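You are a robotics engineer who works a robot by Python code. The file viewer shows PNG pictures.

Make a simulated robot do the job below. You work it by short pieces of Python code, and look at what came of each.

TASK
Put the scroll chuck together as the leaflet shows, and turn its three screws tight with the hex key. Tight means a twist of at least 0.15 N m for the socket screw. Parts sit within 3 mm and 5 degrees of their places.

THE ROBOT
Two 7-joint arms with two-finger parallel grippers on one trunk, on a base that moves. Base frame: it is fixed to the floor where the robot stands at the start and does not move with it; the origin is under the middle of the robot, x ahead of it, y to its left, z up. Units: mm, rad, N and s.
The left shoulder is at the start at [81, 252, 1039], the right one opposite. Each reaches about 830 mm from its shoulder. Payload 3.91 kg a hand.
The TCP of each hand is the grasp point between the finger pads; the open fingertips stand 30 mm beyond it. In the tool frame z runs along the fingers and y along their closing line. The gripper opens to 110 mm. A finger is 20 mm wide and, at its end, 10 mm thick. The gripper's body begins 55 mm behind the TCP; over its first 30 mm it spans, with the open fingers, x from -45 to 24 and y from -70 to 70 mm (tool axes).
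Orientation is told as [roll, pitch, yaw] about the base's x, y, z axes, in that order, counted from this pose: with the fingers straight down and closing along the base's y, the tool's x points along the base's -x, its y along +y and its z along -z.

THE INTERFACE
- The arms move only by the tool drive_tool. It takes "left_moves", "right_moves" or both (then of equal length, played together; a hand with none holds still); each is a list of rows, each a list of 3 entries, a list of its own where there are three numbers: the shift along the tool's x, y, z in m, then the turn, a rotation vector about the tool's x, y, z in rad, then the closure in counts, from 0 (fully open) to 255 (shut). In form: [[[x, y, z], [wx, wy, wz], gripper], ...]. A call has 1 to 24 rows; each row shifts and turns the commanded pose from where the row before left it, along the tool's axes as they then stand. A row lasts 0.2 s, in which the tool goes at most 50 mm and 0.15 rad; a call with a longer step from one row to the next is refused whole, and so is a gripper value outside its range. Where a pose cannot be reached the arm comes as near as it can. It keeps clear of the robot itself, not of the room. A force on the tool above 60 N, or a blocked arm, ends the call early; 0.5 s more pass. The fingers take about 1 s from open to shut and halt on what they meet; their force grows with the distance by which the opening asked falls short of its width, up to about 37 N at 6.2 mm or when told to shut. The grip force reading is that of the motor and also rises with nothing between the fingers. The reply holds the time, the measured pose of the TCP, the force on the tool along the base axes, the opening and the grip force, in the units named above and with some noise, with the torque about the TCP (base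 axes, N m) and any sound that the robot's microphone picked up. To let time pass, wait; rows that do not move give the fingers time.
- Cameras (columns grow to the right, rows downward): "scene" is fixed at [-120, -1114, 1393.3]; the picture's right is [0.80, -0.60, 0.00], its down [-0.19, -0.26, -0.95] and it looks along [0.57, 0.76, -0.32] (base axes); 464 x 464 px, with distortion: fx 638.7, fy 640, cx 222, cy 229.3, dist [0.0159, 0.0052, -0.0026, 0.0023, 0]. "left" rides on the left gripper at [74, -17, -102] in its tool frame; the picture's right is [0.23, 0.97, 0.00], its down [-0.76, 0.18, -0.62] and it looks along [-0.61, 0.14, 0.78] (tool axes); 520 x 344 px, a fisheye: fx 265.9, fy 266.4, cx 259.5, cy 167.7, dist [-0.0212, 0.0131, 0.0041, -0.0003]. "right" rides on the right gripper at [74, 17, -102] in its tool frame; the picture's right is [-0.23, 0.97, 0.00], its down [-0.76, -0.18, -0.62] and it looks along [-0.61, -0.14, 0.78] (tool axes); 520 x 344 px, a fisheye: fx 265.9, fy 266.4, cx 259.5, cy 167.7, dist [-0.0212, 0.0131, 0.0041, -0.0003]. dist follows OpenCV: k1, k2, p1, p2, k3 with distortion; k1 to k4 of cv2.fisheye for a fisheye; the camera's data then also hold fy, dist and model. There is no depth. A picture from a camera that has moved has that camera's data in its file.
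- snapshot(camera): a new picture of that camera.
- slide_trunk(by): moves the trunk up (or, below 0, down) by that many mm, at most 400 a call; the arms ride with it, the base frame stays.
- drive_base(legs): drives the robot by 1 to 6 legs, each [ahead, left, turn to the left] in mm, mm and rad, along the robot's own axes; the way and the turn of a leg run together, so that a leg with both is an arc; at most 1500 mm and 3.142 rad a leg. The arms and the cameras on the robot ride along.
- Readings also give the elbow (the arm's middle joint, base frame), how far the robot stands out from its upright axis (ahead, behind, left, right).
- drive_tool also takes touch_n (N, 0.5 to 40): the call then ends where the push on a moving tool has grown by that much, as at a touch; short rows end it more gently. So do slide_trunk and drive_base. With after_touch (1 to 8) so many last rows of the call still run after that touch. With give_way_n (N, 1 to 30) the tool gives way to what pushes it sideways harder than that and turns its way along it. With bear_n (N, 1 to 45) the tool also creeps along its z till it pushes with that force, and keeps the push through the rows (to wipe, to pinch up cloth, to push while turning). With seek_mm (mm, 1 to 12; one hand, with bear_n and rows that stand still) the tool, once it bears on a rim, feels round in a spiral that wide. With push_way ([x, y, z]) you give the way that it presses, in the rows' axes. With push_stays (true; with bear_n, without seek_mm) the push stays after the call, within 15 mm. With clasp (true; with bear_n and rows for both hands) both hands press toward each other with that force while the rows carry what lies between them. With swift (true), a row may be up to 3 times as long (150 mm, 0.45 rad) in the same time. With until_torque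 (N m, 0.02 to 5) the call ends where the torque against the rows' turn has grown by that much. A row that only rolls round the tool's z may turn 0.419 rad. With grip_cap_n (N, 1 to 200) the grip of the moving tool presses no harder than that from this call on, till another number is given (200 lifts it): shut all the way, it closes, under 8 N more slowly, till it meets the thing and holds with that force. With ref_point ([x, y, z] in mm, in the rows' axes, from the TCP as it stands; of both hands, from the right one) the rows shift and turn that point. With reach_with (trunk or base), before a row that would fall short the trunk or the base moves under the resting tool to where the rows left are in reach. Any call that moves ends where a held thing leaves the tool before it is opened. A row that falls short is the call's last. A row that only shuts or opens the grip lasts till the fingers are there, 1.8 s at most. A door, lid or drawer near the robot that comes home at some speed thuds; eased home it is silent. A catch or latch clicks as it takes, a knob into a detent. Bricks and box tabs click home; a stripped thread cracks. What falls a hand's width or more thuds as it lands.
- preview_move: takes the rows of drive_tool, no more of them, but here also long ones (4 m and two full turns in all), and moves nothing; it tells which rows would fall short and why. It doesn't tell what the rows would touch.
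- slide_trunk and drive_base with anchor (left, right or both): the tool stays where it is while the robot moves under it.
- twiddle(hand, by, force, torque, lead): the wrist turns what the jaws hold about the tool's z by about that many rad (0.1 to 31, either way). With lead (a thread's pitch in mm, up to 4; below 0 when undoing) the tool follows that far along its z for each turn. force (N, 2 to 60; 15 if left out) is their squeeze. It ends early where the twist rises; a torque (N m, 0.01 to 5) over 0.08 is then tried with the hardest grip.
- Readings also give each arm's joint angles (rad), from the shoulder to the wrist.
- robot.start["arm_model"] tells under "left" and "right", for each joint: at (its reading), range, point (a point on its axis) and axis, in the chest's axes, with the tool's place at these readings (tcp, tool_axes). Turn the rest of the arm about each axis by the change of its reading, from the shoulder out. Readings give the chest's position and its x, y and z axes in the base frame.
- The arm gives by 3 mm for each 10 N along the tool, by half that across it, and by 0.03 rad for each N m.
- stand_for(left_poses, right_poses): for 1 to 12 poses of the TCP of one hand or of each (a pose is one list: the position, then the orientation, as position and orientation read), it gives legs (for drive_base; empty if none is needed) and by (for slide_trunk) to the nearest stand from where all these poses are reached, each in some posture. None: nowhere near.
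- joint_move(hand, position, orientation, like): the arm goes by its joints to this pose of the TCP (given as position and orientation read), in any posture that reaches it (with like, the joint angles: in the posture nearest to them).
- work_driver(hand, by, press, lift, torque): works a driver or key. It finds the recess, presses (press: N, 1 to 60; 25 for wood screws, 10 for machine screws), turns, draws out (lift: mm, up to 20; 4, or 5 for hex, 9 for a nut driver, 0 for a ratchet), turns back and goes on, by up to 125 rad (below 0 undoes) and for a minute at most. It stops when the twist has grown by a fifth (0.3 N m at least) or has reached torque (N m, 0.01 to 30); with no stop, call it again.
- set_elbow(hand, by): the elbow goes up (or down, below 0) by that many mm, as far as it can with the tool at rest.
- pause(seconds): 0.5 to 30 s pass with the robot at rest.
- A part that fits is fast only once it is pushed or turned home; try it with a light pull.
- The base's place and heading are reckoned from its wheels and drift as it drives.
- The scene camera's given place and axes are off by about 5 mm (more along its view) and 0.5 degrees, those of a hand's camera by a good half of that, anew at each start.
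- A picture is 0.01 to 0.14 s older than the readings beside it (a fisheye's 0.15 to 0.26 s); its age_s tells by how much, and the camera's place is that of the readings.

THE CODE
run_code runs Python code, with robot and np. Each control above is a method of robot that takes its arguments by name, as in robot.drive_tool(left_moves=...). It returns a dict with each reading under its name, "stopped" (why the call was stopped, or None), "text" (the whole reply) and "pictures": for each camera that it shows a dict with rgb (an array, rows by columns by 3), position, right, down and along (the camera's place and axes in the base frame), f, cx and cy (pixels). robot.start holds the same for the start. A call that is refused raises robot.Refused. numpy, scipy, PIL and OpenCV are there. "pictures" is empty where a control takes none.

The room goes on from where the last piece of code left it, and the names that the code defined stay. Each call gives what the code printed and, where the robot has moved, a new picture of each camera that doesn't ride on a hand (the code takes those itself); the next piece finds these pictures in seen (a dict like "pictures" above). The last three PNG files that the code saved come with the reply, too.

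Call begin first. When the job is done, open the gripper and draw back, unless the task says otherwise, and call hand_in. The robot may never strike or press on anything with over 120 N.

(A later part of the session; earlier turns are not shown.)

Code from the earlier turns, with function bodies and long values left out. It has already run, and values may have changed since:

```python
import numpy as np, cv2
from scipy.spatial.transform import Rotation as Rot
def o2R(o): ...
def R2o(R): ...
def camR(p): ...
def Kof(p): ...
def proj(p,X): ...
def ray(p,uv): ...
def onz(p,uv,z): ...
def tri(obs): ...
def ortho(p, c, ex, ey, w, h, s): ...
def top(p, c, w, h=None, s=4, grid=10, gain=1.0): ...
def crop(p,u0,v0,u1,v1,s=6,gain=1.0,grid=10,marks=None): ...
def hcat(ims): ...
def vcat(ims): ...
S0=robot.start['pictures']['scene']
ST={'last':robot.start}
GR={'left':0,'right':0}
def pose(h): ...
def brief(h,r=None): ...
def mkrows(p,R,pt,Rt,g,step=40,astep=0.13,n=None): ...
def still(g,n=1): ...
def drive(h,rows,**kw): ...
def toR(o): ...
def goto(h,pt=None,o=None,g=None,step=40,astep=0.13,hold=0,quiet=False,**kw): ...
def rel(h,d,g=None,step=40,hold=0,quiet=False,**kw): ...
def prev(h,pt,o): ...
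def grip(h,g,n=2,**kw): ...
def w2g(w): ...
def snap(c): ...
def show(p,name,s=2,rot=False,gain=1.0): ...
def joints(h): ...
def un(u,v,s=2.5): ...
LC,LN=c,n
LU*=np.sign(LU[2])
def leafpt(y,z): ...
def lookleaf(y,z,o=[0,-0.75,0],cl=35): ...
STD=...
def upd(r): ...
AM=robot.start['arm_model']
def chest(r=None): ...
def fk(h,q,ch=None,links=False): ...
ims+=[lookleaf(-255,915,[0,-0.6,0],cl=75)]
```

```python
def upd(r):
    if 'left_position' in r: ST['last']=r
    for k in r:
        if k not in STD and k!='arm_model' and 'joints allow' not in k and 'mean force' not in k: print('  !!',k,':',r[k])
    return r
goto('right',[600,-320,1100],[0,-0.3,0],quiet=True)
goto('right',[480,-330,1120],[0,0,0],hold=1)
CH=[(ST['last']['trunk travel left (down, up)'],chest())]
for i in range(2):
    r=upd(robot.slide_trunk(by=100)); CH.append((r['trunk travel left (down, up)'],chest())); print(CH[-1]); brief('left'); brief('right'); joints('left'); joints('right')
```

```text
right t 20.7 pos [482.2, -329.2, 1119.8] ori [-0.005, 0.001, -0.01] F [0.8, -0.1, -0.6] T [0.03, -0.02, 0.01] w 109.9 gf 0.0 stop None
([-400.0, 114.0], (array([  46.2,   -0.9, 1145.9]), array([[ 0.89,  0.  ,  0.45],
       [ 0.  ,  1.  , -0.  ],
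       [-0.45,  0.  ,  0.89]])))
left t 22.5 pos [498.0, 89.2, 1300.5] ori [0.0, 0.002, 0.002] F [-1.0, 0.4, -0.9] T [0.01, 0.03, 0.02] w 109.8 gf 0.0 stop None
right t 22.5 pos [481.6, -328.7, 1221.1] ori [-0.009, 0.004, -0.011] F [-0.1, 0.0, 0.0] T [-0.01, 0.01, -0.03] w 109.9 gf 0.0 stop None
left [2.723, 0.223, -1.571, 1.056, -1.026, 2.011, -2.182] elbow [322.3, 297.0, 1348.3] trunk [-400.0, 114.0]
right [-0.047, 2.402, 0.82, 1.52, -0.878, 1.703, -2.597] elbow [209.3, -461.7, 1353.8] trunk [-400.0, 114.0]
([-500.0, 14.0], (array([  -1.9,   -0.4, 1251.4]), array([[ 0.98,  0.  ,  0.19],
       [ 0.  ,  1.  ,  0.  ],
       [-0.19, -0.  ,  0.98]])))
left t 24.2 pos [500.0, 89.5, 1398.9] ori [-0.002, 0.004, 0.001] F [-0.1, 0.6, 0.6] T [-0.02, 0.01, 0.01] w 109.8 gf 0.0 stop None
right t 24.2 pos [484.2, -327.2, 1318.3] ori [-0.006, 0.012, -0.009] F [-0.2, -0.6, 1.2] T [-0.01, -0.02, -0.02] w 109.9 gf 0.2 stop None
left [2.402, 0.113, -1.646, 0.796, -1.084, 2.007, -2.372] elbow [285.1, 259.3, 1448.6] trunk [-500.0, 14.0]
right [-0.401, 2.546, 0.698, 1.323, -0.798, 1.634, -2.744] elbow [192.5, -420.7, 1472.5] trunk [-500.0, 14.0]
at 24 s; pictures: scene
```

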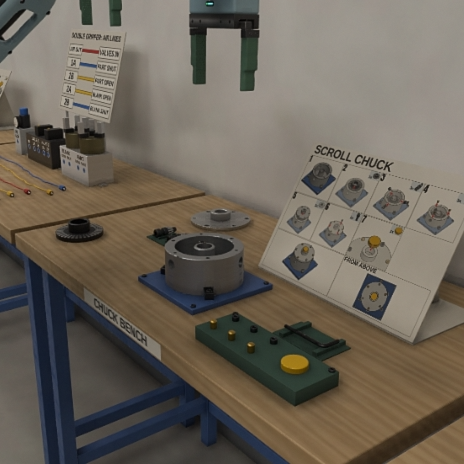

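```python
from scipy.optimize import least_squares
RNG=np.array(AM['left']['range'])
def fkfast(h,q,ch):
    m=AM[h]; Rw=np.eye(3); t=np.zeros(3); P=[];A=[]
    for i in range(7):
        a=AX[h][i]; pt=PT[h][i]; P.append(Rw@pt+t); A.append(Rw@a)
        Ri=cv2.Rodrigues(a*(q[i]-m['at'][i]))[0]
        t=Rw@(pt-Ri@pt)+t; Rw=Rw@Ri
    cp,cR=ch
    return cp+cR@(Rw@TC[h]+t),cR@Rw@TA[h],cp+np.array(P)@cR.T,np.array(A)@cR.T
AX={h:np.array(AM[h]['axis'])/np.linalg.norm(AM[h]['axis'],axis=1)[:,None] for h in AM}; PT={h:np.array(AM[h]['point']) for h in AM}
TC={h:np.array(AM[h]['tcp']) for h in AM}; TA={h:np.array(AM[h]['tool_axes']).T for h in AM}
def margin(q): return np.minimum(q-RNG[:,0],RNG[:,1]-q)
def ik1(h,pt,Rt,q0,ch,it=80):
    q=np.array(q0,float)
    for k in range(it):
        p,R,P,A=fkfast(h,q,ch)
        e=np.r_[(pt-p)/300,cv2.Rodrigues(Rt@R.T)[0].ravel()]
        J=np.vstack([np.cross(A,p-P).T/300,A.T])
        Ji=J.T@np.linalg.inv(J@J.T+1e-3*np.eye(6))
        g=np.exp(-(q-RNG[:,0])/0.35)-np.exp(-(RNG[:,1]-q)/0.35)
        dq=Ji@e+((np.eye(7)-Ji@J)@g*0.3 if k<it-15 else 0)
        dq*=min(1,0.4/max(np.abs(dq).max(),1e-9))
        q=np.clip(q+dq,RNG[:,0],RNG[:,1])
    p,R,P,A=fkfast(h,q,ch)
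    return q,np.linalg.norm(p-pt)+300*np.linalg.norm(cv2.Rodrigues(Rt@R.T)[0]),P
def ikall(h,pt,o,ch=None,n=24,pr=True):
    ch=ch or chest(); rs=np.random.RandomState(0); out=[]
    for i in range(n):
        q,e,P=ik1(h,np.array(pt,float),toR(o),RNG[:,0]+rs.rand(7)*(RNG[:,1]-RNG[:,0]),ch)
        if e<2 and not any(np.abs(q-x[1]).max()<0.4 for x in out): out.append((margin(q).min(),q,P[3]))
    out.sort(key=lambda x:-x[0])
    if pr:
        for m,q,el in out: print('  m %.2f'%m,q,'elbow',el.round())
    return out
for pt in ([480,-330,1150],[583,-130,950],[455,-330,900]):
    print('right',pt); ikall('right',pt,[0,0,0])
print('left'); ikall('left',[513,315,900],[0,0,0]); 
print('left'); ikall('left',[583,-130,950],[0,0,0])
for uv in [(85,745),(1035,1390),(610,580),(1392,1190),(830,655)]: print(onz(S0,np.array(uv)/3,865))
print(ST['last']['stands out'])
```

```text
right [480, -330, 1150]
  m 0.36 [ 2.07  0.95 -1.73  1.65 -1.38  1.65 -2.44] elbow [ 227. -505. 1310.]
  m 0.35 [ 2.06  0.95 -1.72  1.65  1.76 -1.65  0.7 ] elbow [ 228. -505. 1309.]
  m 0.24 [-0.67  2.32  0.82  1.65  2.03 -1.36  0.61] elbow [ 215. -480. 1391.]
right [583, -130, 950]
  m 0.61 [ 1.63  0.27 -1.69  1.02 -1.6   1.37 -2.39] elbow [ 343. -314. 1201.]
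  m 0.57 [ 1.57  0.28 -1.56  1.02  1.44 -1.44  0.75] elbow [ 340. -315. 1185.]
  m 0.35 [ 1.35  0.22 -1.09  1.02  1.03 -1.66  0.67] elbow [ 326. -301. 1128.]
right [455, -330, 900]
  m 0.64 [ 1.33  0.96 -1.46  1.68  1.3  -1.36  0.73] elbow [ 214. -509. 1161.]
  m 0.61 [ 1.43  0.97 -1.6   1.68 -1.79  1.3  -2.39] elbow [ 220. -509. 1178.]
  m 0.08 [-1.07  2.42  0.57  1.68  1.79 -0.78  0.75] elbow [ 274. -459. 1304.]
  m 0.00 [ 1.99 -0.4   2.42  1.68  1.39  0.81  2.03] elbow [ 329. -141. 1298.]
left
  m 0.64 [ 1.39  0.8  -1.48  1.43  1.34 -1.36  0.64] elbow [ 255.  470. 1160.]
  m 0.51 [ 1.5   0.8  -1.65  1.43 -1.72  1.29 -2.49] elbow [ 262.  470. 1181.]
  m 0.03 [ 0.81 -0.12  0.35  1.43 -0.32 -1.98 -0.35] elbow [234. 222. 995.]
left
[358.93 283.5  865.  ]
[ 393.11 -682.17  865.  ]
[964.33 426.88 865.  ]
[ 637.81 -685.19  865.  ]
[978.65 105.95 865.  ]
[554.0, 280.0, 331.0, 502.0]
at 24 s; pictures: none, as the robot has not moved
```

```python
for h,pt in (('right',[450,-330,1200]),('left',[450,250,1200])):
    q,e,P=ik1(h,np.array(pt,float),o2R([0,0,0]),[1.9,0.95,-1.6,1.65,1.6,-1.6,0.7],chest()); print(q,e)
    try:
        r=upd(robot.joint_move(hand=h,position=pt,orientation=[0,0,0],like=list(map(float,q)))); brief(h); joints(h)
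    except robot.Refused as ex: print('refused',ex)
```

```text
[ 2.2   0.98 -1.74  1.73  1.84 -1.73  0.74] 1.2710574864626038e-13
right t 31.2 pos [449.4, -329.4, 1199.7] ori [-0.001, -0.006, 0.003] F [0.3, -0.4, 0.1] T [-0.01, -0.02, 0.0] w 109.9 gf 0.1 stop None
right [2.203, 0.981, -1.744, 1.723, 1.841, -1.73, 0.74] elbow [208.6, -512.4, 1333.1] trunk [-500.0, 14.0]
[ 2.19  0.82 -1.74  1.75  1.89 -1.67  0.92] 2.3437142008433856e-13
left t 37.3 pos [448.6, 250.7, 1199.8] ori [-0.007, -0.002, -0.005] F [0.9, 0.7, 0.2] T [-0.02, 0.0, 0.02] w 109.8 gf 0.0 stop None
left [2.14, 0.829, -1.66, 1.751, 1.864, -1.71, 0.927] elbow [247.8, 476.8, 1334.7] trunk [-500.0, 14.0]
at 37 s; pictures: scene
```

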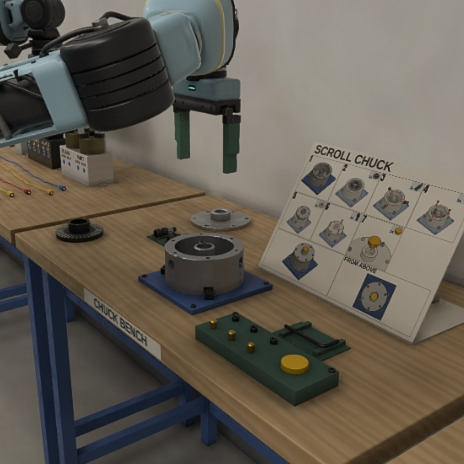

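```python
prev('left',[330,430,1100],[0,0,-1.7])
goto('left',[330,430,1100],[0,0,-1.7],hold=1)
p=snap('left'); show(p,'a.png',2,True); PB=p; joints('left')
```

```text
every row is in reach
left t 40.7 pos [330.2, 427.9, 1102.7] ori [-0.006, 0.005, -1.696] F [-0.2, -0.7, -0.8] T [0.0, 0.03, 0.01] w 109.8 gf 0.1 stop None
left [1.941, 1.508, -1.618, 2.128, 1.655, -1.689, -1.072] elbow [64.0, 584.8, 1256.7] trunk [-500.0, 14.0]
at 41 s; pictures: scene, a.png
```

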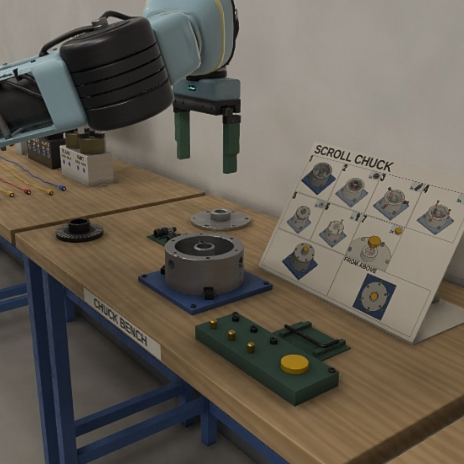

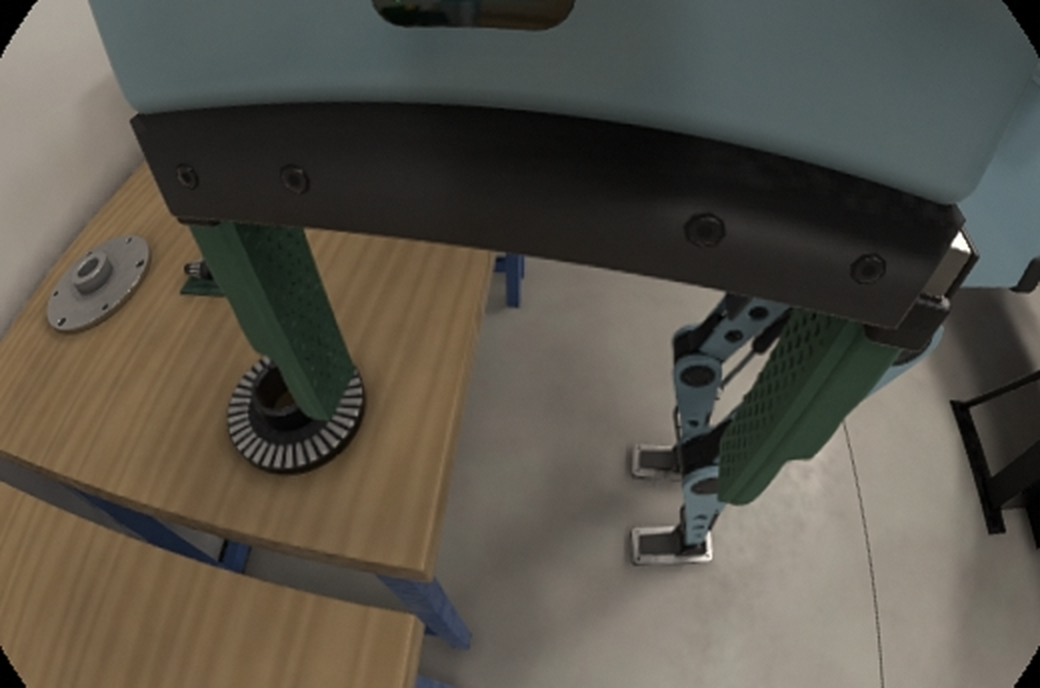

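```python
for n,uv,z in [('toe',(632,545),10),('toe2',(632,460),10),('heel',(712,545),10),('bench corner',(432,575),865),('edge',(490,260),865),('knee',(678,480),420),('knee2',(675,350),420)]:
    print(n,onz(PB,un(*uv,2),z))
r=robot.stand_for(left_poses=[[851,180,900,0,0,0],[583,-130,930,0,0,0],[513,315,890,0,0,0]],right_poses=[[455,-330,900,0,0,0],[583,-130,950,0,0,0],[620,-420,890,0,0,0]]); print(r['text'])
```

```text
toe [ 92.27 111.58  10.  ]
toe2 [  94.48 -115.79   10.  ]
heel [-107.76  105.24   10.  ]
bench corner [385.13 426.12 865.  ]
edge [387.84 129.73 865.  ]
knee [ 93.5  128.82 420.  ]
knee2 [  82.28 -147.99  420.  ]
legs: [[300.0, -75.0, 0.0], [0.0, 0.0, -0.262]]
by: 0.0
at 41 s; pictures: scene
```

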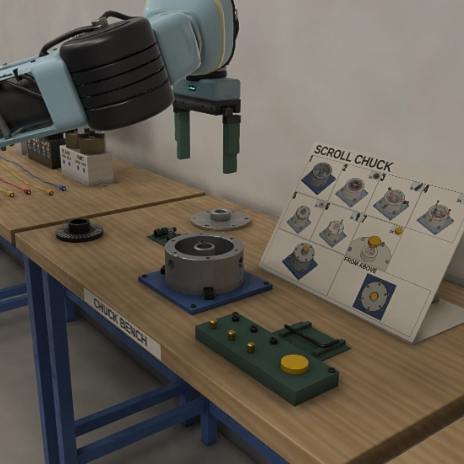

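```python
prev('left',[250,400,1050],[0,-0.7,-1.7])
goto('left',[250,400,1050],[0,-0.7,-1.7],hold=1)
p=snap('left'); show(p,'a.png',2,True); PB2=p; joints('left')
```

```text
every row is in reach
left t 42.6 pos [252.4, 401.4, 1047.6] ori [-0.002, -0.702, -1.696] F [0.1, -0.4, -0.8] T [0.01, 0.02, 0.03] w 109.8 gf 0.2 stop None
left [1.878, 1.815, -1.834, 2.098, 2.175, -1.374, -1.52] elbow [-35.5, 583.0, 1231.9] trunk [-500.0, 14.0]
at 43 s; pictures: scene, a.png
```

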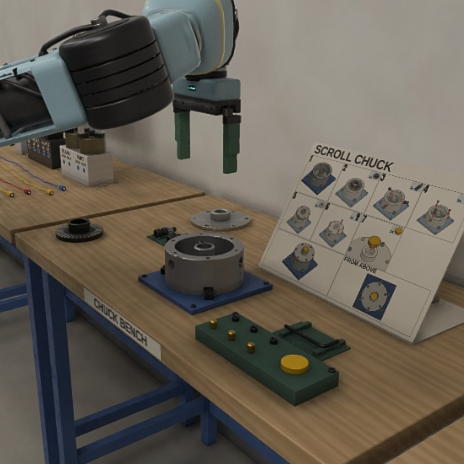

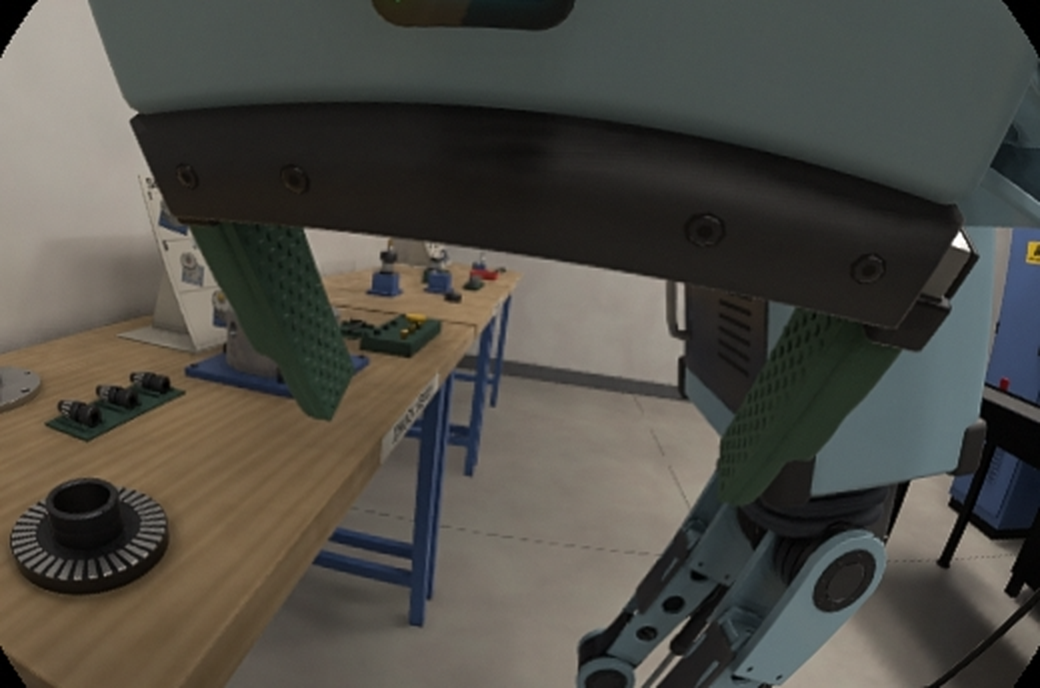

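```python
goto('left',[330,400,1150],[0,0,-1.0],quiet=True)
goto('left',[400,280,1180],[0,0,0],hold=1)
goto('right',[400,-280,1180],[0,0,0],hold=1)
r=upd(robot.drive_base(legs=[[160,-100,0]])); print(r['robot x, y, heading'],r['stopped']); brief('left'); brief('right')
r=upd(robot.slide_trunk(by=-60)); CH.append((r['trunk travel left (down, up)'],chest())); print(CH[-1]); brief('left'); brief('right'); joints('left'); joints('right')
for i in range(4):
    r=upd(robot.pause(seconds=0.5)); print(r['left_position'],r['left_orientation'],r['right_position'],r['right_orientation'],r['chest position'],r['robot x, y, heading'])
```

```text
left t 46.7 pos [399.7, 277.4, 1179.3] ori [0.0, 0.004, -0.004] F [0.6, -1.3, -0.1] T [0.0, 0.0, 0.02] w 109.8 gf 0.1 stop None
right t 47.6 pos [395.5, -279.6, 1177.2] ori [-0.002, 0.001, -0.006] F [-0.2, -0.3, -0.2] T [0.01, -0.01, -0.02] w 109.9 gf 0.1 stop None
[154.8, -101.4, -0.003] None
left t 49.6 pos [557.9, 176.2, 1179.3] ori [0.002, 0.008, -0.009] F [0.0, 0.4, -0.5] T [0.0, -0.01, 0.01] w 109.8 gf 0.1 stop None
right t 49.6 pos [549.4, -383.5, 1178.0] ori [0.0, 0.003, -0.01] F [-0.1, -1.0, 0.5] T [0.02, -0.02, 0.01] w 109.9 gf 0.1 stop None
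([-441.0, 73.0], (array([ 183.8, -100.7, 1191.5]), array([[ 0.93,  0.  ,  0.37],
       [-0.  ,  1.  , -0.  ],
       [-0.37,  0.  ,  0.93]])))
left t 50.9 pos [555.8, 174.5, 1119.7] ori [0.003, 0.002, -0.011] F [-0.5, -0.1, 0.5] T [-0.02, -0.01, -0.01] w 109.8 gf 0.0 stop None
right t 50.9 pos [548.2, -381.8, 1119.8] ori [-0.002, 0.002, -0.008] F [0.1, -0.4, 0.6] T [0.01, -0.01, 0.01] w 109.9 gf 0.0 stop None
left [1.836, 0.984, -1.018, 2.089, 1.756, -2.004, 1.122] elbow [411.0, 411.5, 1174.9] trunk [-441.0, 73.0]
right [1.826, 0.997, -1.004, 2.107, 1.763, -2.004, 1.14] elbow [403.6, -620.0, 1177.4] trunk [-441.0, 73.0]
[557.0, 175.0, 1118.7] [0.003, 0.003, -0.011] [547.5, -382.2, 1118.0] [0.001, 0.001, -0.011] [184.2, -100.7, 1191.5] [155.0, -101.6, -0.003]
[557.1, 175.0, 1118.6] [0.003, 0.004, -0.011] [547.6, -382.2, 1117.8] [0.001, 0.001, -0.011] [184.3, -100.7, 1191.5] [155.1, -101.6, -0.003]
[557.1, 174.9, 1118.5] [0.003, 0.004, -0.011] [547.7, -382.2, 1117.7] [0.001, 0.002, -0.011] [184.3, -100.7, 1191.5] [155.1, -101.6, -0.003]
[557.2, 174.9, 1118.4] [0.003, 0.004, -0.011] [547.7, -382.2, 1117.6] [0.001, 0.002, -0.009] [184.3, -100.7, 1191.5] [155.1, -101.6, -0.003]
at 53 s; pictures: scene
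```

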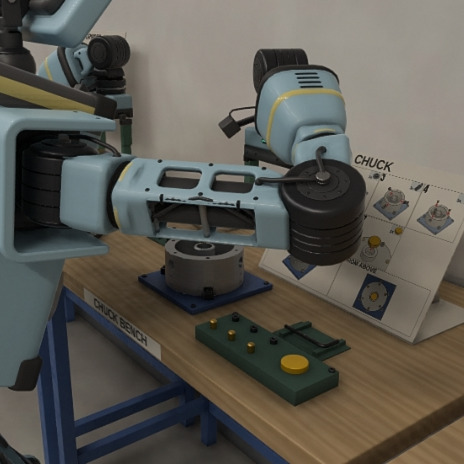

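```python
def watch(h,n=4):
    for i in range(n):
        r=upd(robot.pause(seconds=0.5)); print('   ',r['time_s'],r[h+'_position'],r[h+'_orientation'],r['chest position'])
goto('right',[520,-450,1120],[0,0,0]); watch('right',3)
goto('left',[560,-130,1080],[0,0,0]); watch('left')
goto('left',[560,-130,1080],[0,0,0]); watch('left')
joints('left')
p=snap('left'); show(p,'a.png',2,True)
```

```text
right t 53.8 pos [520.0, -450.2, 1121.8] ori [-0.002, 0.003, 0.0] F [-1.0, 0.1, 0.2] T [0.01, -0.04, 0.0] w 109.9 gf 0.0 stop None
    54.3 [520.5, -450.4, 1121.9] [-0.003, 0.003, -0.001] [184.9, -101.0, 1192.1]
    54.8 [520.7, -449.8, 1123.0] [-0.003, 0.003, -0.001] [184.9, -101.0, 1192.1]
    55.3 [520.6, -449.8, 1122.9] [-0.003, 0.003, -0.001] [184.9, -101.0, 1192.1]
left t 57.4 pos [561.9, -127.7, 1077.9] ori [0.003, -0.002, -0.002] F [-0.1, -1.0, 0.4] T [0.01, -0.01, 0.02] w 109.8 gf 0.1 stop None
    57.9 [562.6, -126.6, 1078.2] [0.003, -0.002, -0.002] [186.1, -100.6, 1189.9]
    58.4 [562.6, -126.7, 1078.1] [0.003, -0.002, -0.002] [187.0, -99.9, 1190.6]
    58.9 [562.6, -126.8, 1078.1] [0.003, -0.002, -0.002] [187.0, -99.9, 1190.6]
    59.5 [562.6, -126.8, 1078.2] [0.003, -0.002, -0.002] [187.0, -99.9, 1190.6]
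left t 59.9 pos [558.4, -131.7, 1081.0] ori [-0.005, 0.003, 0.008] F [1.0, -0.3, 0.0] T [-0.01, 0.03, 0.0] w 109.8 gf 0.1 stop None
    60.4 [558.4, -131.7, 1081.1] [-0.005, 0.003, 0.008] [187.0, -99.9, 1190.6]
    60.9 [558.4, -131.8, 1081.1] [-0.005, 0.003, 0.008] [187.0, -99.9, 1190.6]
    61.4 [558.4, -131.8, 1081.1] [-0.005, 0.003, 0.008] [187.0, -99.9, 1190.6]
    62.0 [558.4, -131.8, 1081.1] [-0.005, 0.003, 0.008] [187.0, -99.9, 1190.6]
left [2.058, 0.161, -1.422, 1.731, 1.705, -1.712, 1.6] elbow [534.5, 171.2, 1221.6] trunk [-441.0, 73.0]
at 62 s; pictures: scene, a.png
```

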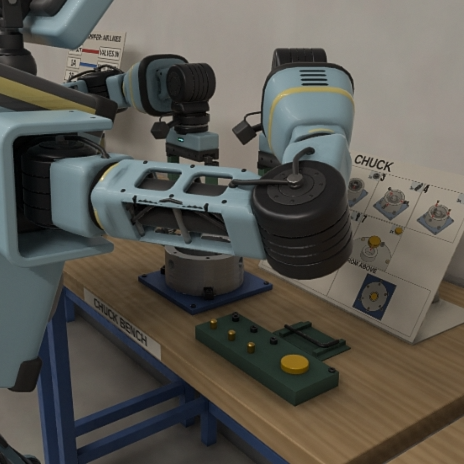

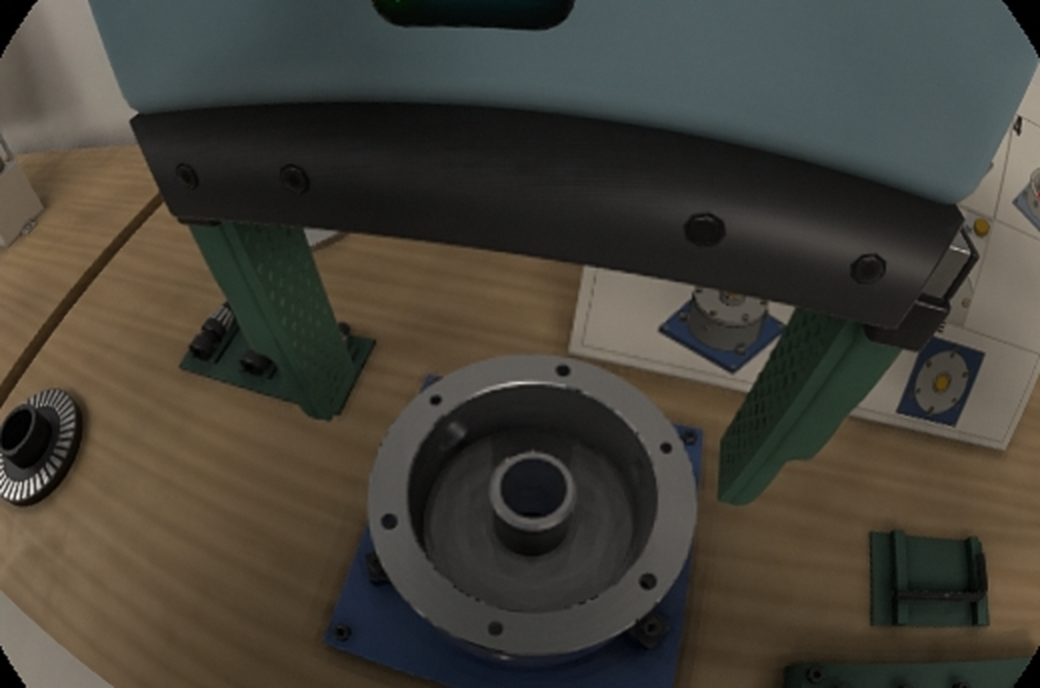

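```python
def step(h,d,w=(0,0,0),n=1,hold=0,g=None,**kw):
    # base-axes shift d (mm) and turn w (rad) of the commanded pose
    p,R=pose(h); g=GR[h] if g is None else g
    Rt=Rot.from_rotvec(np.array(w,float)).as_matrix()@R
    return drive(h,mkrows(p,R,p+np.array(d,float),Rt,g,n=n)+still(g,hold),**kw)
p0,_=pose('left')
for d in [(1,0,0),(1,0,0),(1,0,0),(-1,0,0),(-1,0,0),(-1,0,0),(0,1,0),(0,1,0),(0,1,0),(0,-1,0),(0,-1,0),(0,-1,0),(0,0,1),(0,0,1),(0,0,-1),(0,0,-1),(0,0,0),(0,0,-10),(0,0,10),(0,0,0)]:
    r=step('left',d,hold=2); print(d,np.array(r['left_position'])-p0,r['left_orientation'],r['time_s'],r['chest position'])
```

```text
(1, 0, 0) [ 1.9 -0.8  0.5] [-0.005, 0.003, 0.008] 62.6 [187.0, -100.0, 1190.6]
(1, 0, 0) [ 1.9 -0.8  0.6] [-0.005, 0.003, 0.008] 63.3 [187.0, -99.9, 1190.6]
(1, 0, 0) [ 2.1 -0.6 -1.7] [-0.005, 0.003, 0.008] 64.0 [187.0, -99.9, 1190.6]
(-1, 0, 0) [ 2.  -0.6 -1.7] [-0.005, 0.003, 0.008] 64.7 [187.0, -99.9, 1190.6]
(-1, 0, 0) [ 1.3 -2.3 -1.5] [-0.005, 0.003, 0.008] 65.4 [187.0, -99.9, 1190.6]
(-1, 0, 0) [-0.5 -0.5 -0.2] [-0.005, 0.003, 0.008] 66.1 [187.0, -99.9, 1190.6]
(0, 1, 0) [0.1 0.3 0.9] [-0.005, 0.003, 0.008] 66.8 [187.0, -99.9, 1190.6]
(0, 1, 0) [-0.4  0.  -0.7] [-0.005, 0.003, 0.008] 67.5 [187.0, -99.9, 1190.6]
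(0, 1, 0) [-1.6  1.9 -1. ] [-0.005, 0.003, 0.008] 68.2 [187.0, -99.9, 1190.6]
(0, -1, 0) [-0.4  0.3  0. ] [-0.005, 0.003, 0.008] 68.9 [187.0, -99.9, 1190.6]
(0, -1, 0) [-0.2  1.2  0.1] [-0.005, 0.003, 0.008] 70.1 [187.0, -99.9, 1190.6]
(0, -1, 0) [-1.5 -0.2 -1.3] [-0.005, 0.003, 0.008] 70.8 [187.0, -99.9, 1190.6]
(0, 0, 1) [-1.8 -0.7  1.7] [-0.005, 0.003, 0.008] 71.5 [187.0, -99.9, 1190.6]
(0, 0, 1) [-0.6 -2.4  0.8] [-0.005, 0.003, 0.008] 72.2 [187.0, -99.9, 1190.6]
(0, 0, -1) [-0.5  0.   0.5] [-0.005, 0.003, 0.008] 72.9 [187.0, -99.9, 1190.6]
(0, 0, -1) [-0.8 -0.6  0.4] [-0.005, 0.003, 0.008] 73.6 [186.9, -99.9, 1190.6]
(0, 0, 0) [-0.7 -0.5  0.4] [-0.005, 0.003, 0.008] 74.3 [187.0, -99.9, 1190.6]
(0, 0, -10) [-1.1 -1.  -9.9] [-0.005, 0.003, 0.008] 75.0 [186.9, -99.9, 1190.6]
(0, 0, 10) [ 0.3 -0.4  1.9] [-0.005, 0.003, 0.008] 75.7 [187.0, -99.9, 1190.6]
(0, 0, 0) [ 0.3 -0.4  1.7] [-0.005, 0.003, 0.008] 76.4 [187.0, -99.9, 1190.6]
at 76 s; pictures: scene
```

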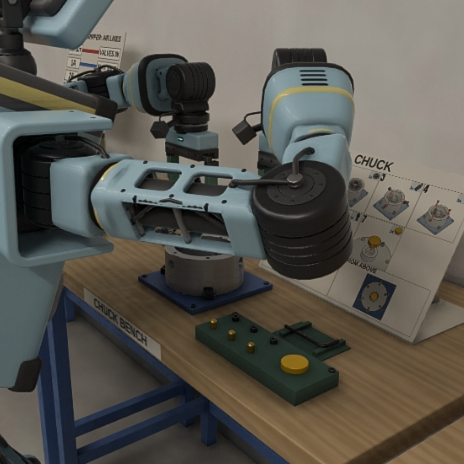

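```python
for d in [(0.02,0,0)]*3+[(0.1,0,0)]*4+[(0.3,0,0)]*6+[(-0.3,0,0)]*6:
    r=step('left',d,hold=1); print(d,np.array(r['left_position'])-p0,r['left_orientation'],r['time_s'])
for w in [(0,0,0.0005)]*3+[(0,0,0.002)]*4+[(0,0,-0.002)]*5:
    r=step('left',(0,0,0),w,hold=1); print(w,np.array(r['left_position'])-p0,r['left_orientation'],r['time_s'])
```

```text
(0.02, 0, 0) [ 0.3 -0.3  1.7] [-0.005, 0.003, 0.008] 76.9
(0.02, 0, 0) [ 0.3 -0.3  1.7] [-0.005, 0.003, 0.008] 77.4
(0.02, 0, 0) [ 0.3 -0.3  1.7] [-0.005, 0.003, 0.008] 77.9
(0.1, 0, 0) [ 0.3 -0.3  1.7] [-0.005, 0.003, 0.008] 78.4
(0.1, 0, 0) [-1.1 -0.8  1.2] [-0.005, 0.003, 0.008] 78.9
(0.1, 0, 0) [-1.6  0.   0.1] [-0.005, 0.003, 0.008] 79.4
(0.1, 0, 0) [-1.6  0.   0.1] [-0.005, 0.003, 0.008] 79.9
(0.3, 0, 0) [ 0.3 -0.2  0. ] [-0.005, 0.003, 0.008] 80.4
(0.3, 0, 0) [ 0.3 -0.2  0. ] [-0.005, 0.003, 0.008] 80.9
(0.3, 0, 0) [ 0.  -1.  -0.4] [-0.005, 0.003, 0.008] 81.4
(0.3, 0, 0) [ 2.2 -1.5 -1.3] [-0.004, 0.003, 0.005] 81.9
(0.3, 0, 0) [ 2.3 -1.4 -1.4] [-0.005, 0.004, 0.01] 82.4
(0.3, 0, 0) [ 2.3 -1.4 -1.4] [-0.005, 0.004, 0.01] 82.9
(-0.3, 0, 0) [ 1.9 -0.4  1.1] [-0.005, 0.004, 0.01] 83.4
(-0.3, 0, 0) [ 0.9  0.6 -0.9] [-0.005, 0.004, 0.01] 83.9
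(-0.3, 0, 0) [ 1.   0.7 -0.9] [-0.005, 0.004, 0.01] 84.4
(-0.3, 0, 0) [ 1.   0.7 -0.9] [-0.005, 0.004, 0.01] 84.9
(-0.3, 0, 0) [ 0.3 -0.9  0.3] [-0.005, 0.004, 0.01] 85.4
(-0.3, 0, 0) [ 0.3 -1.   0.3] [-0.005, 0.004, 0.01] 85.9
(0, 0, 0.0005) [-1.  -0.9  0.4] [-0.005, 0.004, 0.01] 86.4
(0, 0, 0.0005) [-0.6 -1.2 -1.2] [-0.005, 0.004, 0.01] 86.9
(0, 0, 0.0005) [-0.6 -1.1 -1.3] [-0.005, 0.004, 0.01] 87.4
(0, 0, 0.002) [-0.6 -1.1 -1.3] [-0.005, 0.004, 0.01] 87.9
(0, 0, 0.002) [ 0.7 -1.7 -0.6] [-0.005, 0.004, 0.01] 88.4
(0, 0, 0.002) [ 0.8 -1.7 -0.6] [-0.005, 0.004, 0.01] 88.9
(0, 0, 0.002) [-0.8 -0.6  0.8] [-0.004, 0.003, 0.016] 89.5
(0, 0, -0.002) [-0.4 -1.5  1.1] [-0.004, 0.003, 0.016] 90.0
(0, 0, -0.002) [-1.9 -2.6 -0.1] [-0.003, 0.002, 0.005] 90.5
(0, 0, -0.002) [-1.9 -2.6 -0.1] [-0.003, 0.002, 0.005] 91.0
(0, 0, -0.002) [-1.9 -2.5 -0.1] [-0.003, 0.002, 0.005] 91.5
(0, 0, -0.002) [-0.3 -1.4  0.3] [-0.003, 0.002, 0.005] 92.0
at 92 s; pictures: scene
```

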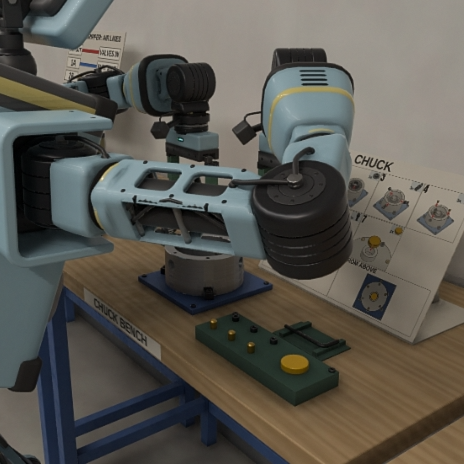

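```python
EST={h:pose(h) for h in('left','right')}
def integ(p,R,rows,ref=None):
    p=p.copy(); R=R.copy()
    for s,w,g in rows:
        if ref is None: p=p+R@np.array(s)*1000; R=R@Rot.from_rotvec(w).as_matrix()
        else:
            q=p+R@np.array(ref)+R@np.array(s)*1000; R=R@Rot.from_rotvec(w).as_matrix(); p=q-R@np.array(ref)
    return p,R
def resync(h=None):
    for k in ([h] if h else ['left','right']): EST[k]=pose(k)
def blend(h,rows,r,kw):
    pp,Rp=integ(*EST[h],rows,kw.get('ref_point')); pm,Rm=pose(h)
    L=sum(np.linalg.norm(s) for s,w,g in rows)*1000
    bad=r['stopped'] or any('out of reach' in k or 'short' in k for k in r) or any(k in kw for k in('bear_n','give_way_n','reach_with')) or np.linalg.norm(pm-pp)>8
    if bad: EST[h]=(pm,Rm); return
    a=0.2 if L<30 else (0.35 if L<120 else 0.5)
    if np.linalg.norm(r[h+'_wrist_force'])>6 or (L==0 and not any(np.any(w) for s,w,g in rows)): a=0
    EST[h]=(pp+a*(pm-pp),Rot.from_rotvec(a*0.6*Rot.from_matrix(Rm@Rp.T).as_rotvec()).as_matrix()@Rp)
def drive(h,rows,**kw):
    r=upd(robot.drive_tool(**{h+'_moves':rows},**kw)); GR[h]=rows[-1][2]; blend(h,rows,r,kw); return r
def goto(h,pt=None,o=None,g=None,step=40,astep=0.13,hold=0,quiet=False,n=None,**kw):
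    p,R=EST[h]; Rt=R if o is None else toR(o); pt=p if pt is None else pt
    g=GR[h] if g is None else g
    rows=mkrows(p,R,pt,Rt,g,step,astep,n)+still(g,hold)
    for i in range(0,len(rows),24):
        r=drive(h,rows[i:i+24],**kw)
        if r['stopped']: break
    if not quiet or r['stopped']: brief(h)
    return r
def rel(h,d,g=None,step=40,hold=0,quiet=False,**kw):
    return goto(h,EST[h][0]+np.array(d,float),None,g,step,hold=hold,quiet=quiet,**kw)
def snap(c,wait=True):
    if wait and c!='scene': upd(robot.pause(seconds=0.5))
    p=robot.snapshot(camera=c)['pictures'][c]; p['name']=c
    if c!='scene': p['tcp']=pose(c); p['q']=ST['last'][c+'_joint angles']
    return p
CAL={'left':[],'right':[]}
C=np.array([583.,-130,948])
def aim(T,o,loc):
    R=toR(o); return np.array(T,float)-R@np.array(loc,float)
ims=[]
for yaw,pit,loc in [(0,0,(0,0,70)),(-0.8,0,(0,0,70)),(-1.6,0,(0,0,70)),(-2.4,0,(0,0,70)),(-1.6,0,(-30,0,140)),(-0.8,-0.3,(10,0,90)),(0,0,(-30,0,140)),(0.8,0,(0,0,70)),(1.2,0,(0,0,110))]:
    o=[0,pit,yaw]; goto('left',aim(C,o,loc),o,hold=1,quiet=True); p=snap('left'); CAL['left'].append(p); print(p['q'],pose('left')[0]-aim(C,o,loc))
    ims.append(top(p,C,190,s=2.5,grid=20))
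vcat([hcat(ims[:3]),hcat(ims[3:6]),hcat(ims[6:])]).save('a.png')
```

```text
[1.962, 0.166, -1.511, 1.684, 1.59, -1.628, 1.52] [ 0.6  0.1 -1.7]
[1.963, 0.166, -1.504, 1.684, 1.59, -1.639, 0.724] [1.3 0.2 0.6]
[1.96, 0.169, -1.501, 1.688, 1.587, -1.642, -0.077] [0.2 1.9 1.2]
[1.958, 0.164, -1.497, 1.684, 1.581, -1.642, -0.874] [0.6 0.2 1.3]
[2.077, 0.239, -1.419, 1.719, 1.714, -1.733, -0.093] [-0.08  0.51  2.3 ]
[1.96, 0.328, -1.48, 1.986, 1.389, -1.457, 0.867] [-0.53 -1.23  0.06]
[2.082, 0.157, -1.419, 1.752, 1.721, -1.721, 1.618] [ 0.4 -1.1 -1.1]
[1.99, 0.168, -1.536, 1.684, 1.609, -1.606, 2.321] [ 1.7  0.1 -0.3]
[2.051, 0.164, -1.497, 1.667, 1.681, -1.651, 2.712] [ 0.2  0.9 -0.1]
at 112 s; pictures: scene, a.png
```

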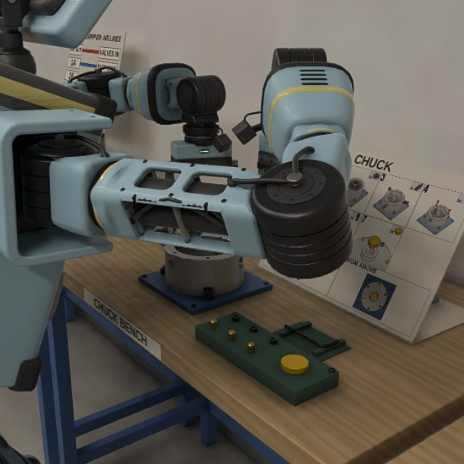

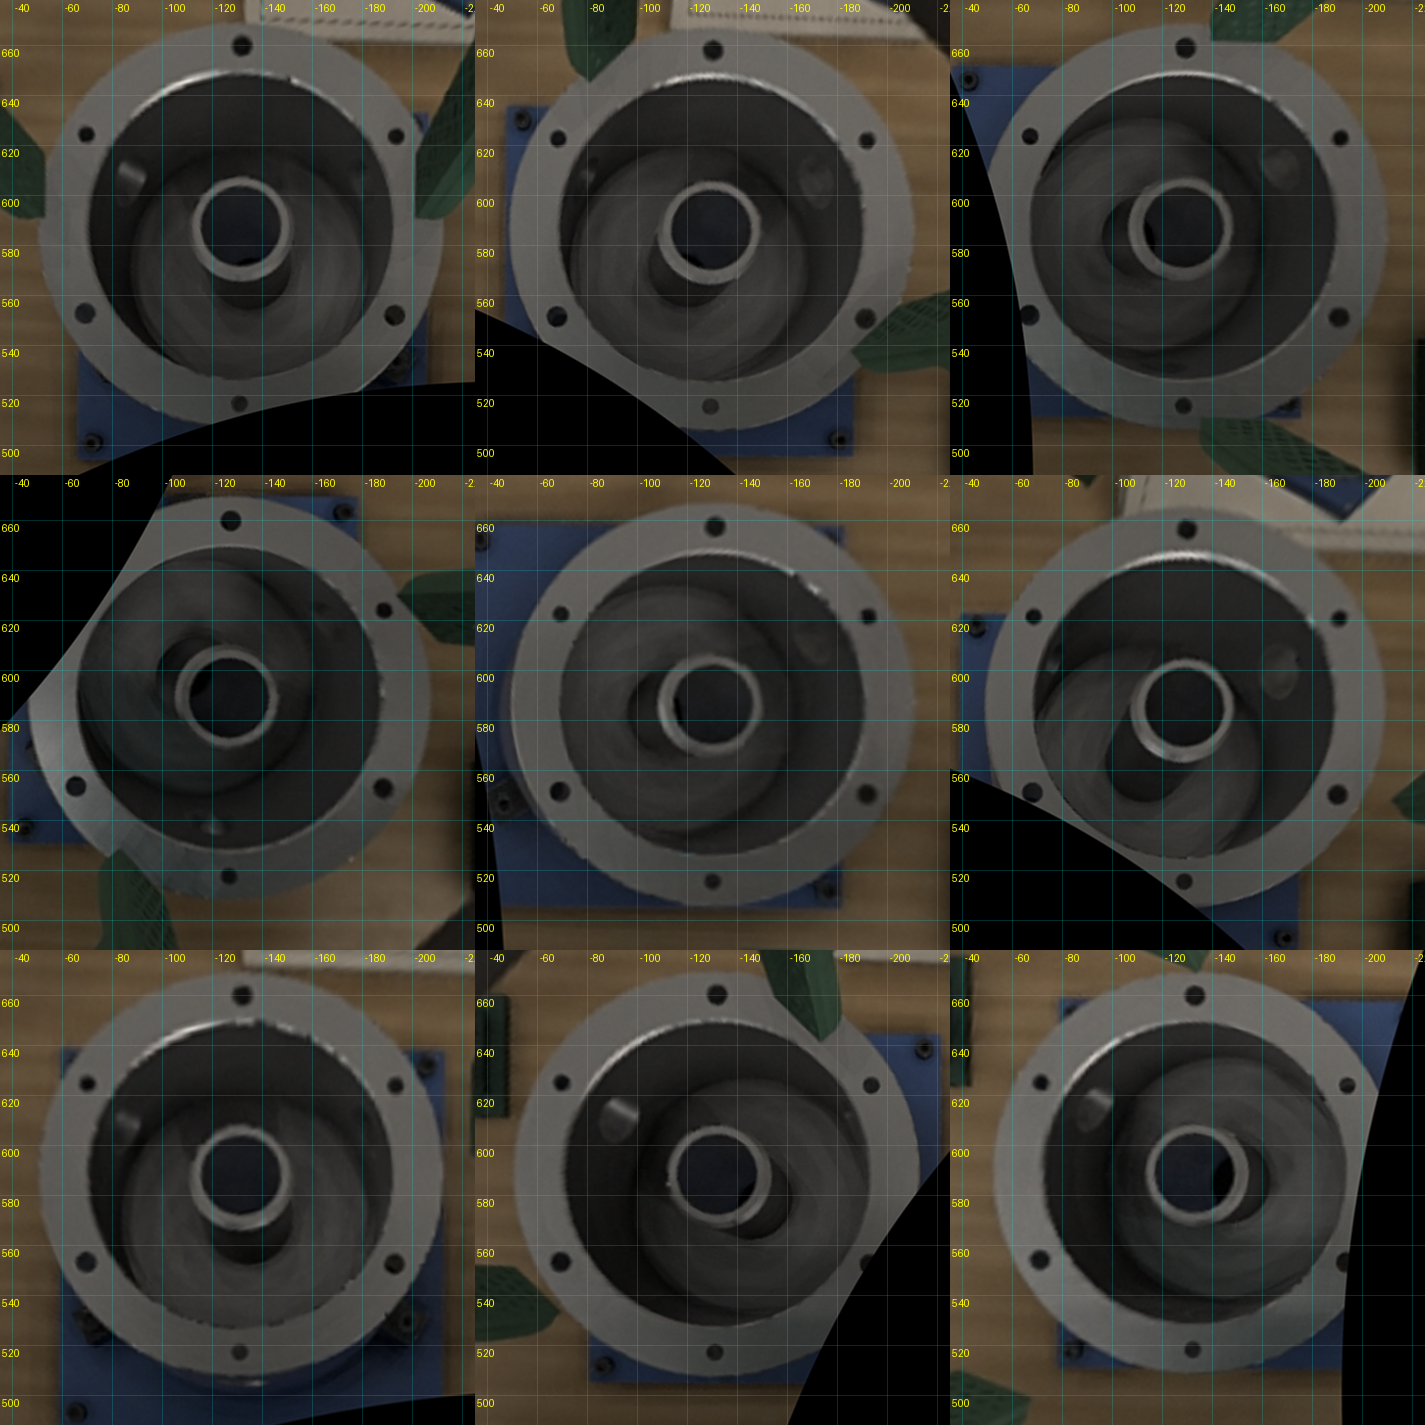

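```python
from scipy import ndimage as ndi
def blob(p,c,r,search=5,s=8,dark=True,dbg=None):
    # finds a dark disc of radius r near c on the level plane through c; returns world point, score
    w=2*(r+search+3); im=ortho(p,c,[0,-1,0],[-1,0,0],w,w,s).astype(np.float32).mean(2)
    n=int((r+1.8)*s); yy,xx=np.mgrid[-n:n+1,-n:n+1]; rr=np.hypot(xx,yy)/s
    T=np.clip((rr-r)/0.8+0.5,0,1).astype(np.float32); T=T if dark else 1-T
    m=cv2.matchTemplate(im,T,cv2.TM_CCOEFF_NORMED); i,j=np.unravel_index(m.argmax(),m.shape)
    di=dj=0
    if 0<i<m.shape[0]-1 and 0<j<m.shape[1]-1:
        di=0.5*(m[i-1,j]-m[i+1,j])/(m[i-1,j]-2*m[i,j]+m[i+1,j]); dj=0.5*(m[i,j-1]-m[i,j+1])/(m[i,j-1]-2*m[i,j]+m[i,j+1])
    H,W=im.shape
    return np.array(c,float)+np.array([-(i+di+n-H/2)/s,-(j+dj+n-W/2)/s,0]),float(m.max())
def holes(c,yaw,r): return np.array([[c[0]+r*np.cos(yaw+k*np.pi/3),c[1]+r*np.sin(yaw+k*np.pi/3),c[2]] for k in range(6)])
def detect(p,c,yaw,rb,search=4):
    out=[]
    for k,X in enumerate(holes(c,yaw,rb)):
        uv=proj(p,X)[0]
        if not(8<uv[0]<512 and 8<uv[1]<336): continue
        Y,sc=blob(p,X,4.0 if k%2==0 else 3.4,search)
        if sc>0.88: out.append((k,proj(p,Y)[0],sc))
    return out
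DC={'left':np.zeros(6),'right':np.zeros(6)}
def cor(p,d=None):
    if p['name']=='scene': return p
    d=DC[p['name']] if d is None else d
    q=dict(p); R=camR(p); q['position']=p['position']+R@d[:3]; R2=R@Rot.from_rotvec(d[3:]/1000).as_matrix()
    q['right'],q['down'],q['along']=R2.T; return q
OBS={'left':[(p,detect(p,[587.5,-130,948],-0.007,71.5)) for p in CAL['left']]}
print([len(o) for p,o in OBS['left']])
def resid(x,obs):
    H=holes(x[6:9],x[9],x[10]); e=[]
    for p,o in obs:
        q=cor(p,x[:6])
        for k,uv,sc in o: e+=list(proj(q,H[k])[0]-uv)
    return np.r_[e,x[:3]/3*0.3,x[3:6]/6*0.3]
sol=least_squares(resid,np.r_[np.zeros(6),587.5,-130,948,-0.007,71.5],args=(OBS['left'],),loss='soft_l1',f_scale=0.5)
print(sol.x, sol.x[9]); e=sol.fun[:-6].reshape(-1,2); print('rms',e.std(0)); i=0
for p,o in OBS['left']: print(e[i:i+len(o)].mean(0),e[i:i+len(o)].std(0)); i+=len(o)
print('sd',np.sqrt(np.diag(np.linalg.inv(sol.jac.T@sol.jac)))*e.std())
```

```text
[5, 6, 5, 5, 6, 5, 6, 5, 5]
[  -0.09    0.77    9.51   11.01    6.3    -0.45  588.34 -129.62  947.64   -0.     68.25] -0.003719977750575192
rms [0.38 0.73]
[ 0.3  -0.76] [0.14 0.36]
[-0.19  0.28] [0.13 0.29]
[-0.25 -0.18] [0.28 0.15]
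[0.38 1.24] [0.14 0.28]
[ 0.44 -0.85] [0.28 0.1 ]
[0.05 0.12] [0.22 0.66]
[-0.18 -0.15] [0.44 0.26]
[-0.16 -0.11] [0.18 0.21]
[-0.38  1.04] [0.15 0.07]
sd [0.65 1.   1.9  3.17 4.05 6.43 0.12 0.13 1.42 0.01 0.85]
at 112 s; pictures: none, as the robot has not moved
```

```python
C=np.array([588.3,-129.6,948])
for yaw,pit,loc in [(0,0,(0,0,70)),(0,0,(-20,-110,110)),(0,0,(-70,-20,110)),(0,0,(-20,80,110)),(0,0,(0,140,150)),(0,0,(0,0,200)),(0,0,(-20,0,60)),(-1.57,0,(-20,0,60)),(-1.57,0,(-20,-100,110)),(-1.57,0,(-20,100,110)),(-1.57,0,(-70,0,110)),(-1.57,-0.4,(30,0,110)),(0,-0.4,(30,0,110))]:
    o=[0,pit,yaw]; goto('left',aim(C,o,loc),o,hold=1,quiet=True); p=snap('left'); CAL['left'].append(p)
OBS['left']=[(p,detect(cor(p,sol.x[:6]),sol.x[6:9],sol.x[9],sol.x[10])) for p in CAL['left']]
print([len(o) for p,o in OBS['left']])
def fit(obs,x0,pr=True):
    sol=least_squares(resid,x0,args=(obs,),loss='soft_l1',f_scale=0.7)
    print(sol.x, sol.x[9]); e=sol.fun[:-6].reshape(-1,2); print('rms',e.std(0)); i=0
    if pr:
        for p,o in obs:
            if o: print(e[i:i+len(o)].mean(0),e[i:i+len(o)].std(0),p['tcp'][0],R2o(p['tcp'][1]))
            i+=len(o)
    print('sd',np.sqrt(np.diag(np.linalg.inv(sol.jac.T@sol.jac)))*e.std()); return sol
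sol=fit(OBS['left'],sol.x)
```

```text
!! left hand out of reach, approached as far as the arm can : row 2 (row 2: the arm would meet the robot's body; short by 8.0 mm and 0.0 rad)
[5, 5, 5, 5, 6, 4, 6, 5, 5, 5, 4, 5, 5, 5, 4, 6, 4, 5, 5, 6, 4, 4]
[   1.34   -0.28    6.06    3.42   -1.6     2.5   588.91 -129.41  946.61   -0.01   69.84] -0.00967837048445376
rms [0.59 0.73]
[ 0.32 -0.1 ] [0.1  0.07] [ 583.6 -129.9 1016.3] [-0.  0. -0.]
[0.31 0.68] [0.09 0.12] [ 584.3 -129.8 1018.6] [ 0.   0.  -0.8]
[ 0.33 -0.3 ] [0.15 0.1 ] [ 583.2 -128.1 1019.2] [-0.   0.  -1.6]
[0.58 0.79] [0.29 0.25] [ 583.6 -129.8 1019.3] [ 0.   0.  -2.4]
[ 1.42 -1.4 ] [0.14 0.26] [ 583.8  -99.5 1090.3] [ 0.   0.  -1.6]
[0.5  0.68] [0.43 0.14] [ 570.6 -119.  1037. ] [ 0.  -0.3 -0.8]
[ 0.42 -0.15] [0.13 0.11] [ 553.4 -131.1 1086.9] [ 0.01 -0.01 -0.  ]
[-0.62  0.51] [0.18 0.07] [ 584.7 -129.9 1017.7] [-0.   0.   0.8]
[-0.83  1.54] [0.27 0.09] [ 583.2 -129.1 1057.9] [0.  0.  1.2]
[-0.18 -1.58] [0.25 0.27] [ 589.3 -130.7 1017.7] [ 0.  0. -0.]
[-0.07 -0.28] [0.07 0.03] [ 568.4  -21.  1057.7] [0. 0. 0.]
[-0.18 -0.12] [0.17 0.12] [ 520.7 -108.  1058.1] [0. 0. 0.]
[-0.19 -0.16] [0.13 0.19] [ 569.2 -206.2 1057.6] [-0. -0. -0.]
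[-0.21  0.18] [0.09 0.1 ] [ 582.9 -261.7 1091.3] [-0. -0. -0.]
[-0.39  0.  ] [0.05 0.11] [ 591.4 -130.  1153.3] [-0. -0. -0.]
[ 0.01 -0.82] [0.1  0.17] [ 567.5 -130.6 1006.5] [-0. -0. -0.]
[-0.97 -0.41] [0.29 0.11] [ 587.2 -111.8 1008.9] [-0.    0.   -1.57]
[-0.13  0.64] [0.1 0.1] [ 690.7 -109.1 1060.3] [-0.    0.   -1.57]
[-0.   -0.07] [0.24 0.19] [ 488.4 -111.7 1058.8] [-0.    0.   -1.57]
[-0.22  0.46] [0.09 0.06] [ 587.7  -58.9 1056.8] [-0.    0.   -1.57]
[-0.64  0.23] [0.24 0.04] [ 588.7 -115.5 1061.3] [ 0.   -0.4  -1.57]
[ 0.88 -0.48] [0.28 0.16] [ 572.7 -130.8 1059.5] [-0.  -0.4  0. ]
sd [0.37 0.62 0.59 1.87 1.57 1.29 0.1  0.1  0.75 0.   0.12]
at 139 s; pictures: scene
```

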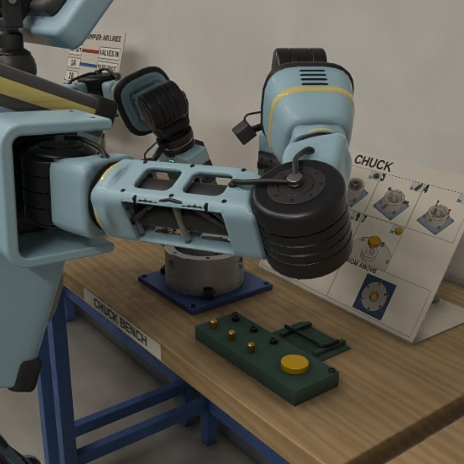

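```python
DC['left']=sol.x[:6].copy(); solL=sol
goto('left',[600,200,1050],[0,0,0],quiet=True)
resync('right')
C=np.array([588.9,-129.4,946.6])
for yaw,pit,loc in [(0,0,(-20,80,110)),(0,0,(0,0,70)),(0,0,(-20,-90,110)),(0,0,(-70,-20,110)),(0,0,(0,0,160)),(0,0,(-20,0,60)),(0.8,0,(-10,0,65)),(1.57,0,(-20,0,60)),(1.57,0,(-20,-100,110)),(1.57,0,(-20,80,110)),(1.57,0,(-70,0,110)),(1.57,-0.4,(30,0,110)),(2.4,0,(-10,0,70)),(0.8,0,(-20,0,120)),(0,-0.4,(30,0,110)),(-0.8,0,(-10,0,70)),(-1.6,0,(-10,0,70)),(-0.8,0,(-10,0,120))]:
    o=[0,pit,yaw]; goto('right',aim(C,o,loc),o,hold=1,quiet=True); p=snap('right'); CAL['right'].append(p)
OBS['right']=[(p,detect(p,C,-0.009,70,search=6)) for p in CAL['right']]
print([len(o) for p,o in OBS['right']])
solR=fit(OBS['right'],np.r_[np.zeros(6),C,-0.009,70]); joints('right')
```

```text
[5, 5, 5, 6, 5, 6, 5, 4, 5, 4, 6, 4, 5, 6, 4, 6, 5, 5]
[   3.33   -2.87    5.46   -3.26    1.72   -5.76  588.58 -129.41  944.14   -0.     70.2 ] -0.003382307888598954
rms [0.69 0.7 ]
[-0.7  -0.21] [0.07 0.06] [ 569.4 -208.6 1049.9] [-0.  0. -0.]
[ 0.89 -0.13] [0.14 0.13] [ 587.4 -127.8 1015.7] [-0.  0. -0.]
[-0.26  0.81] [0.21 0.11] [ 568.3  -39.9 1056.2] [-0.  0. -0.]
[0.3  1.33] [0.13 0.04] [ 519.1 -109.5 1056.3] [-0.  0. -0.]
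[ 0.36 -0.35] [0.13 0.12] [ 588.3 -128.8 1108.9] [-0.  0. -0.]
[-1.05  0.11] [0.11 0.07] [ 567.4 -128.8 1009.7] [-0.  0. -0.]
[-0.53  0.28] [0.24 0.35] [ 584.4 -137.1 1012.4] [ 0.  -0.   0.8]
[ 0.19 -1.12] [0.15 0.25] [ 589.5 -148.9 1005.4] [0.   0.   1.57]
[-0.2   0.04] [0.32 0.22] [ 489.3 -149.3 1056.9] [0.   0.   1.57]
[-0.1  1.1] [0.22 0.17] [ 668.9 -151.  1053. ] [0.   0.   1.57]
[-0.51 -0.53] [0.21 0.12] [ 589.5 -200.8 1057.8] [0.   0.   1.57]
[-0.94  1.09] [0.23 0.14] [ 588.8 -143.7 1060.8] [-0.   -0.4   1.57]
[0.76 0.81] [0.2  0.06] [ 596.4 -132.7 1017.4] [0.  0.  2.4]
[ 1.26 -0.86] [0.34 0.3 ] [ 575.2 -145.1 1067.8] [-0.  -0.   0.8]
[ 0.21 -0.54] [0.21 0.25] [ 575.  -129.4 1059.5] [ 0.   -0.4  -0.01]
[-0.54 -0.49] [0.19 0.08] [ 583.1 -122.  1015.8] [ 0.   0.  -0.8]
[ 0.26 -0.2 ] [0.15 0.06] [ 588.1 -120.1 1017.6] [ 0.   0.  -1.6]
[0.83 0.14] [0.18 0.13] [ 581.8 -121.8 1066.5] [ 0.   0.  -0.8]
sd [0.52 0.8  0.87 2.48 2.39 1.8  0.1  0.12 1.09 0.   0.16]
right [2.416, 0.265, -1.871, 1.784, 1.977, -1.325, 2.196] elbow [502.0, -413.4, 1319.1] trunk [-441.0, 73.0]
at 180 s; pictures: scene
```

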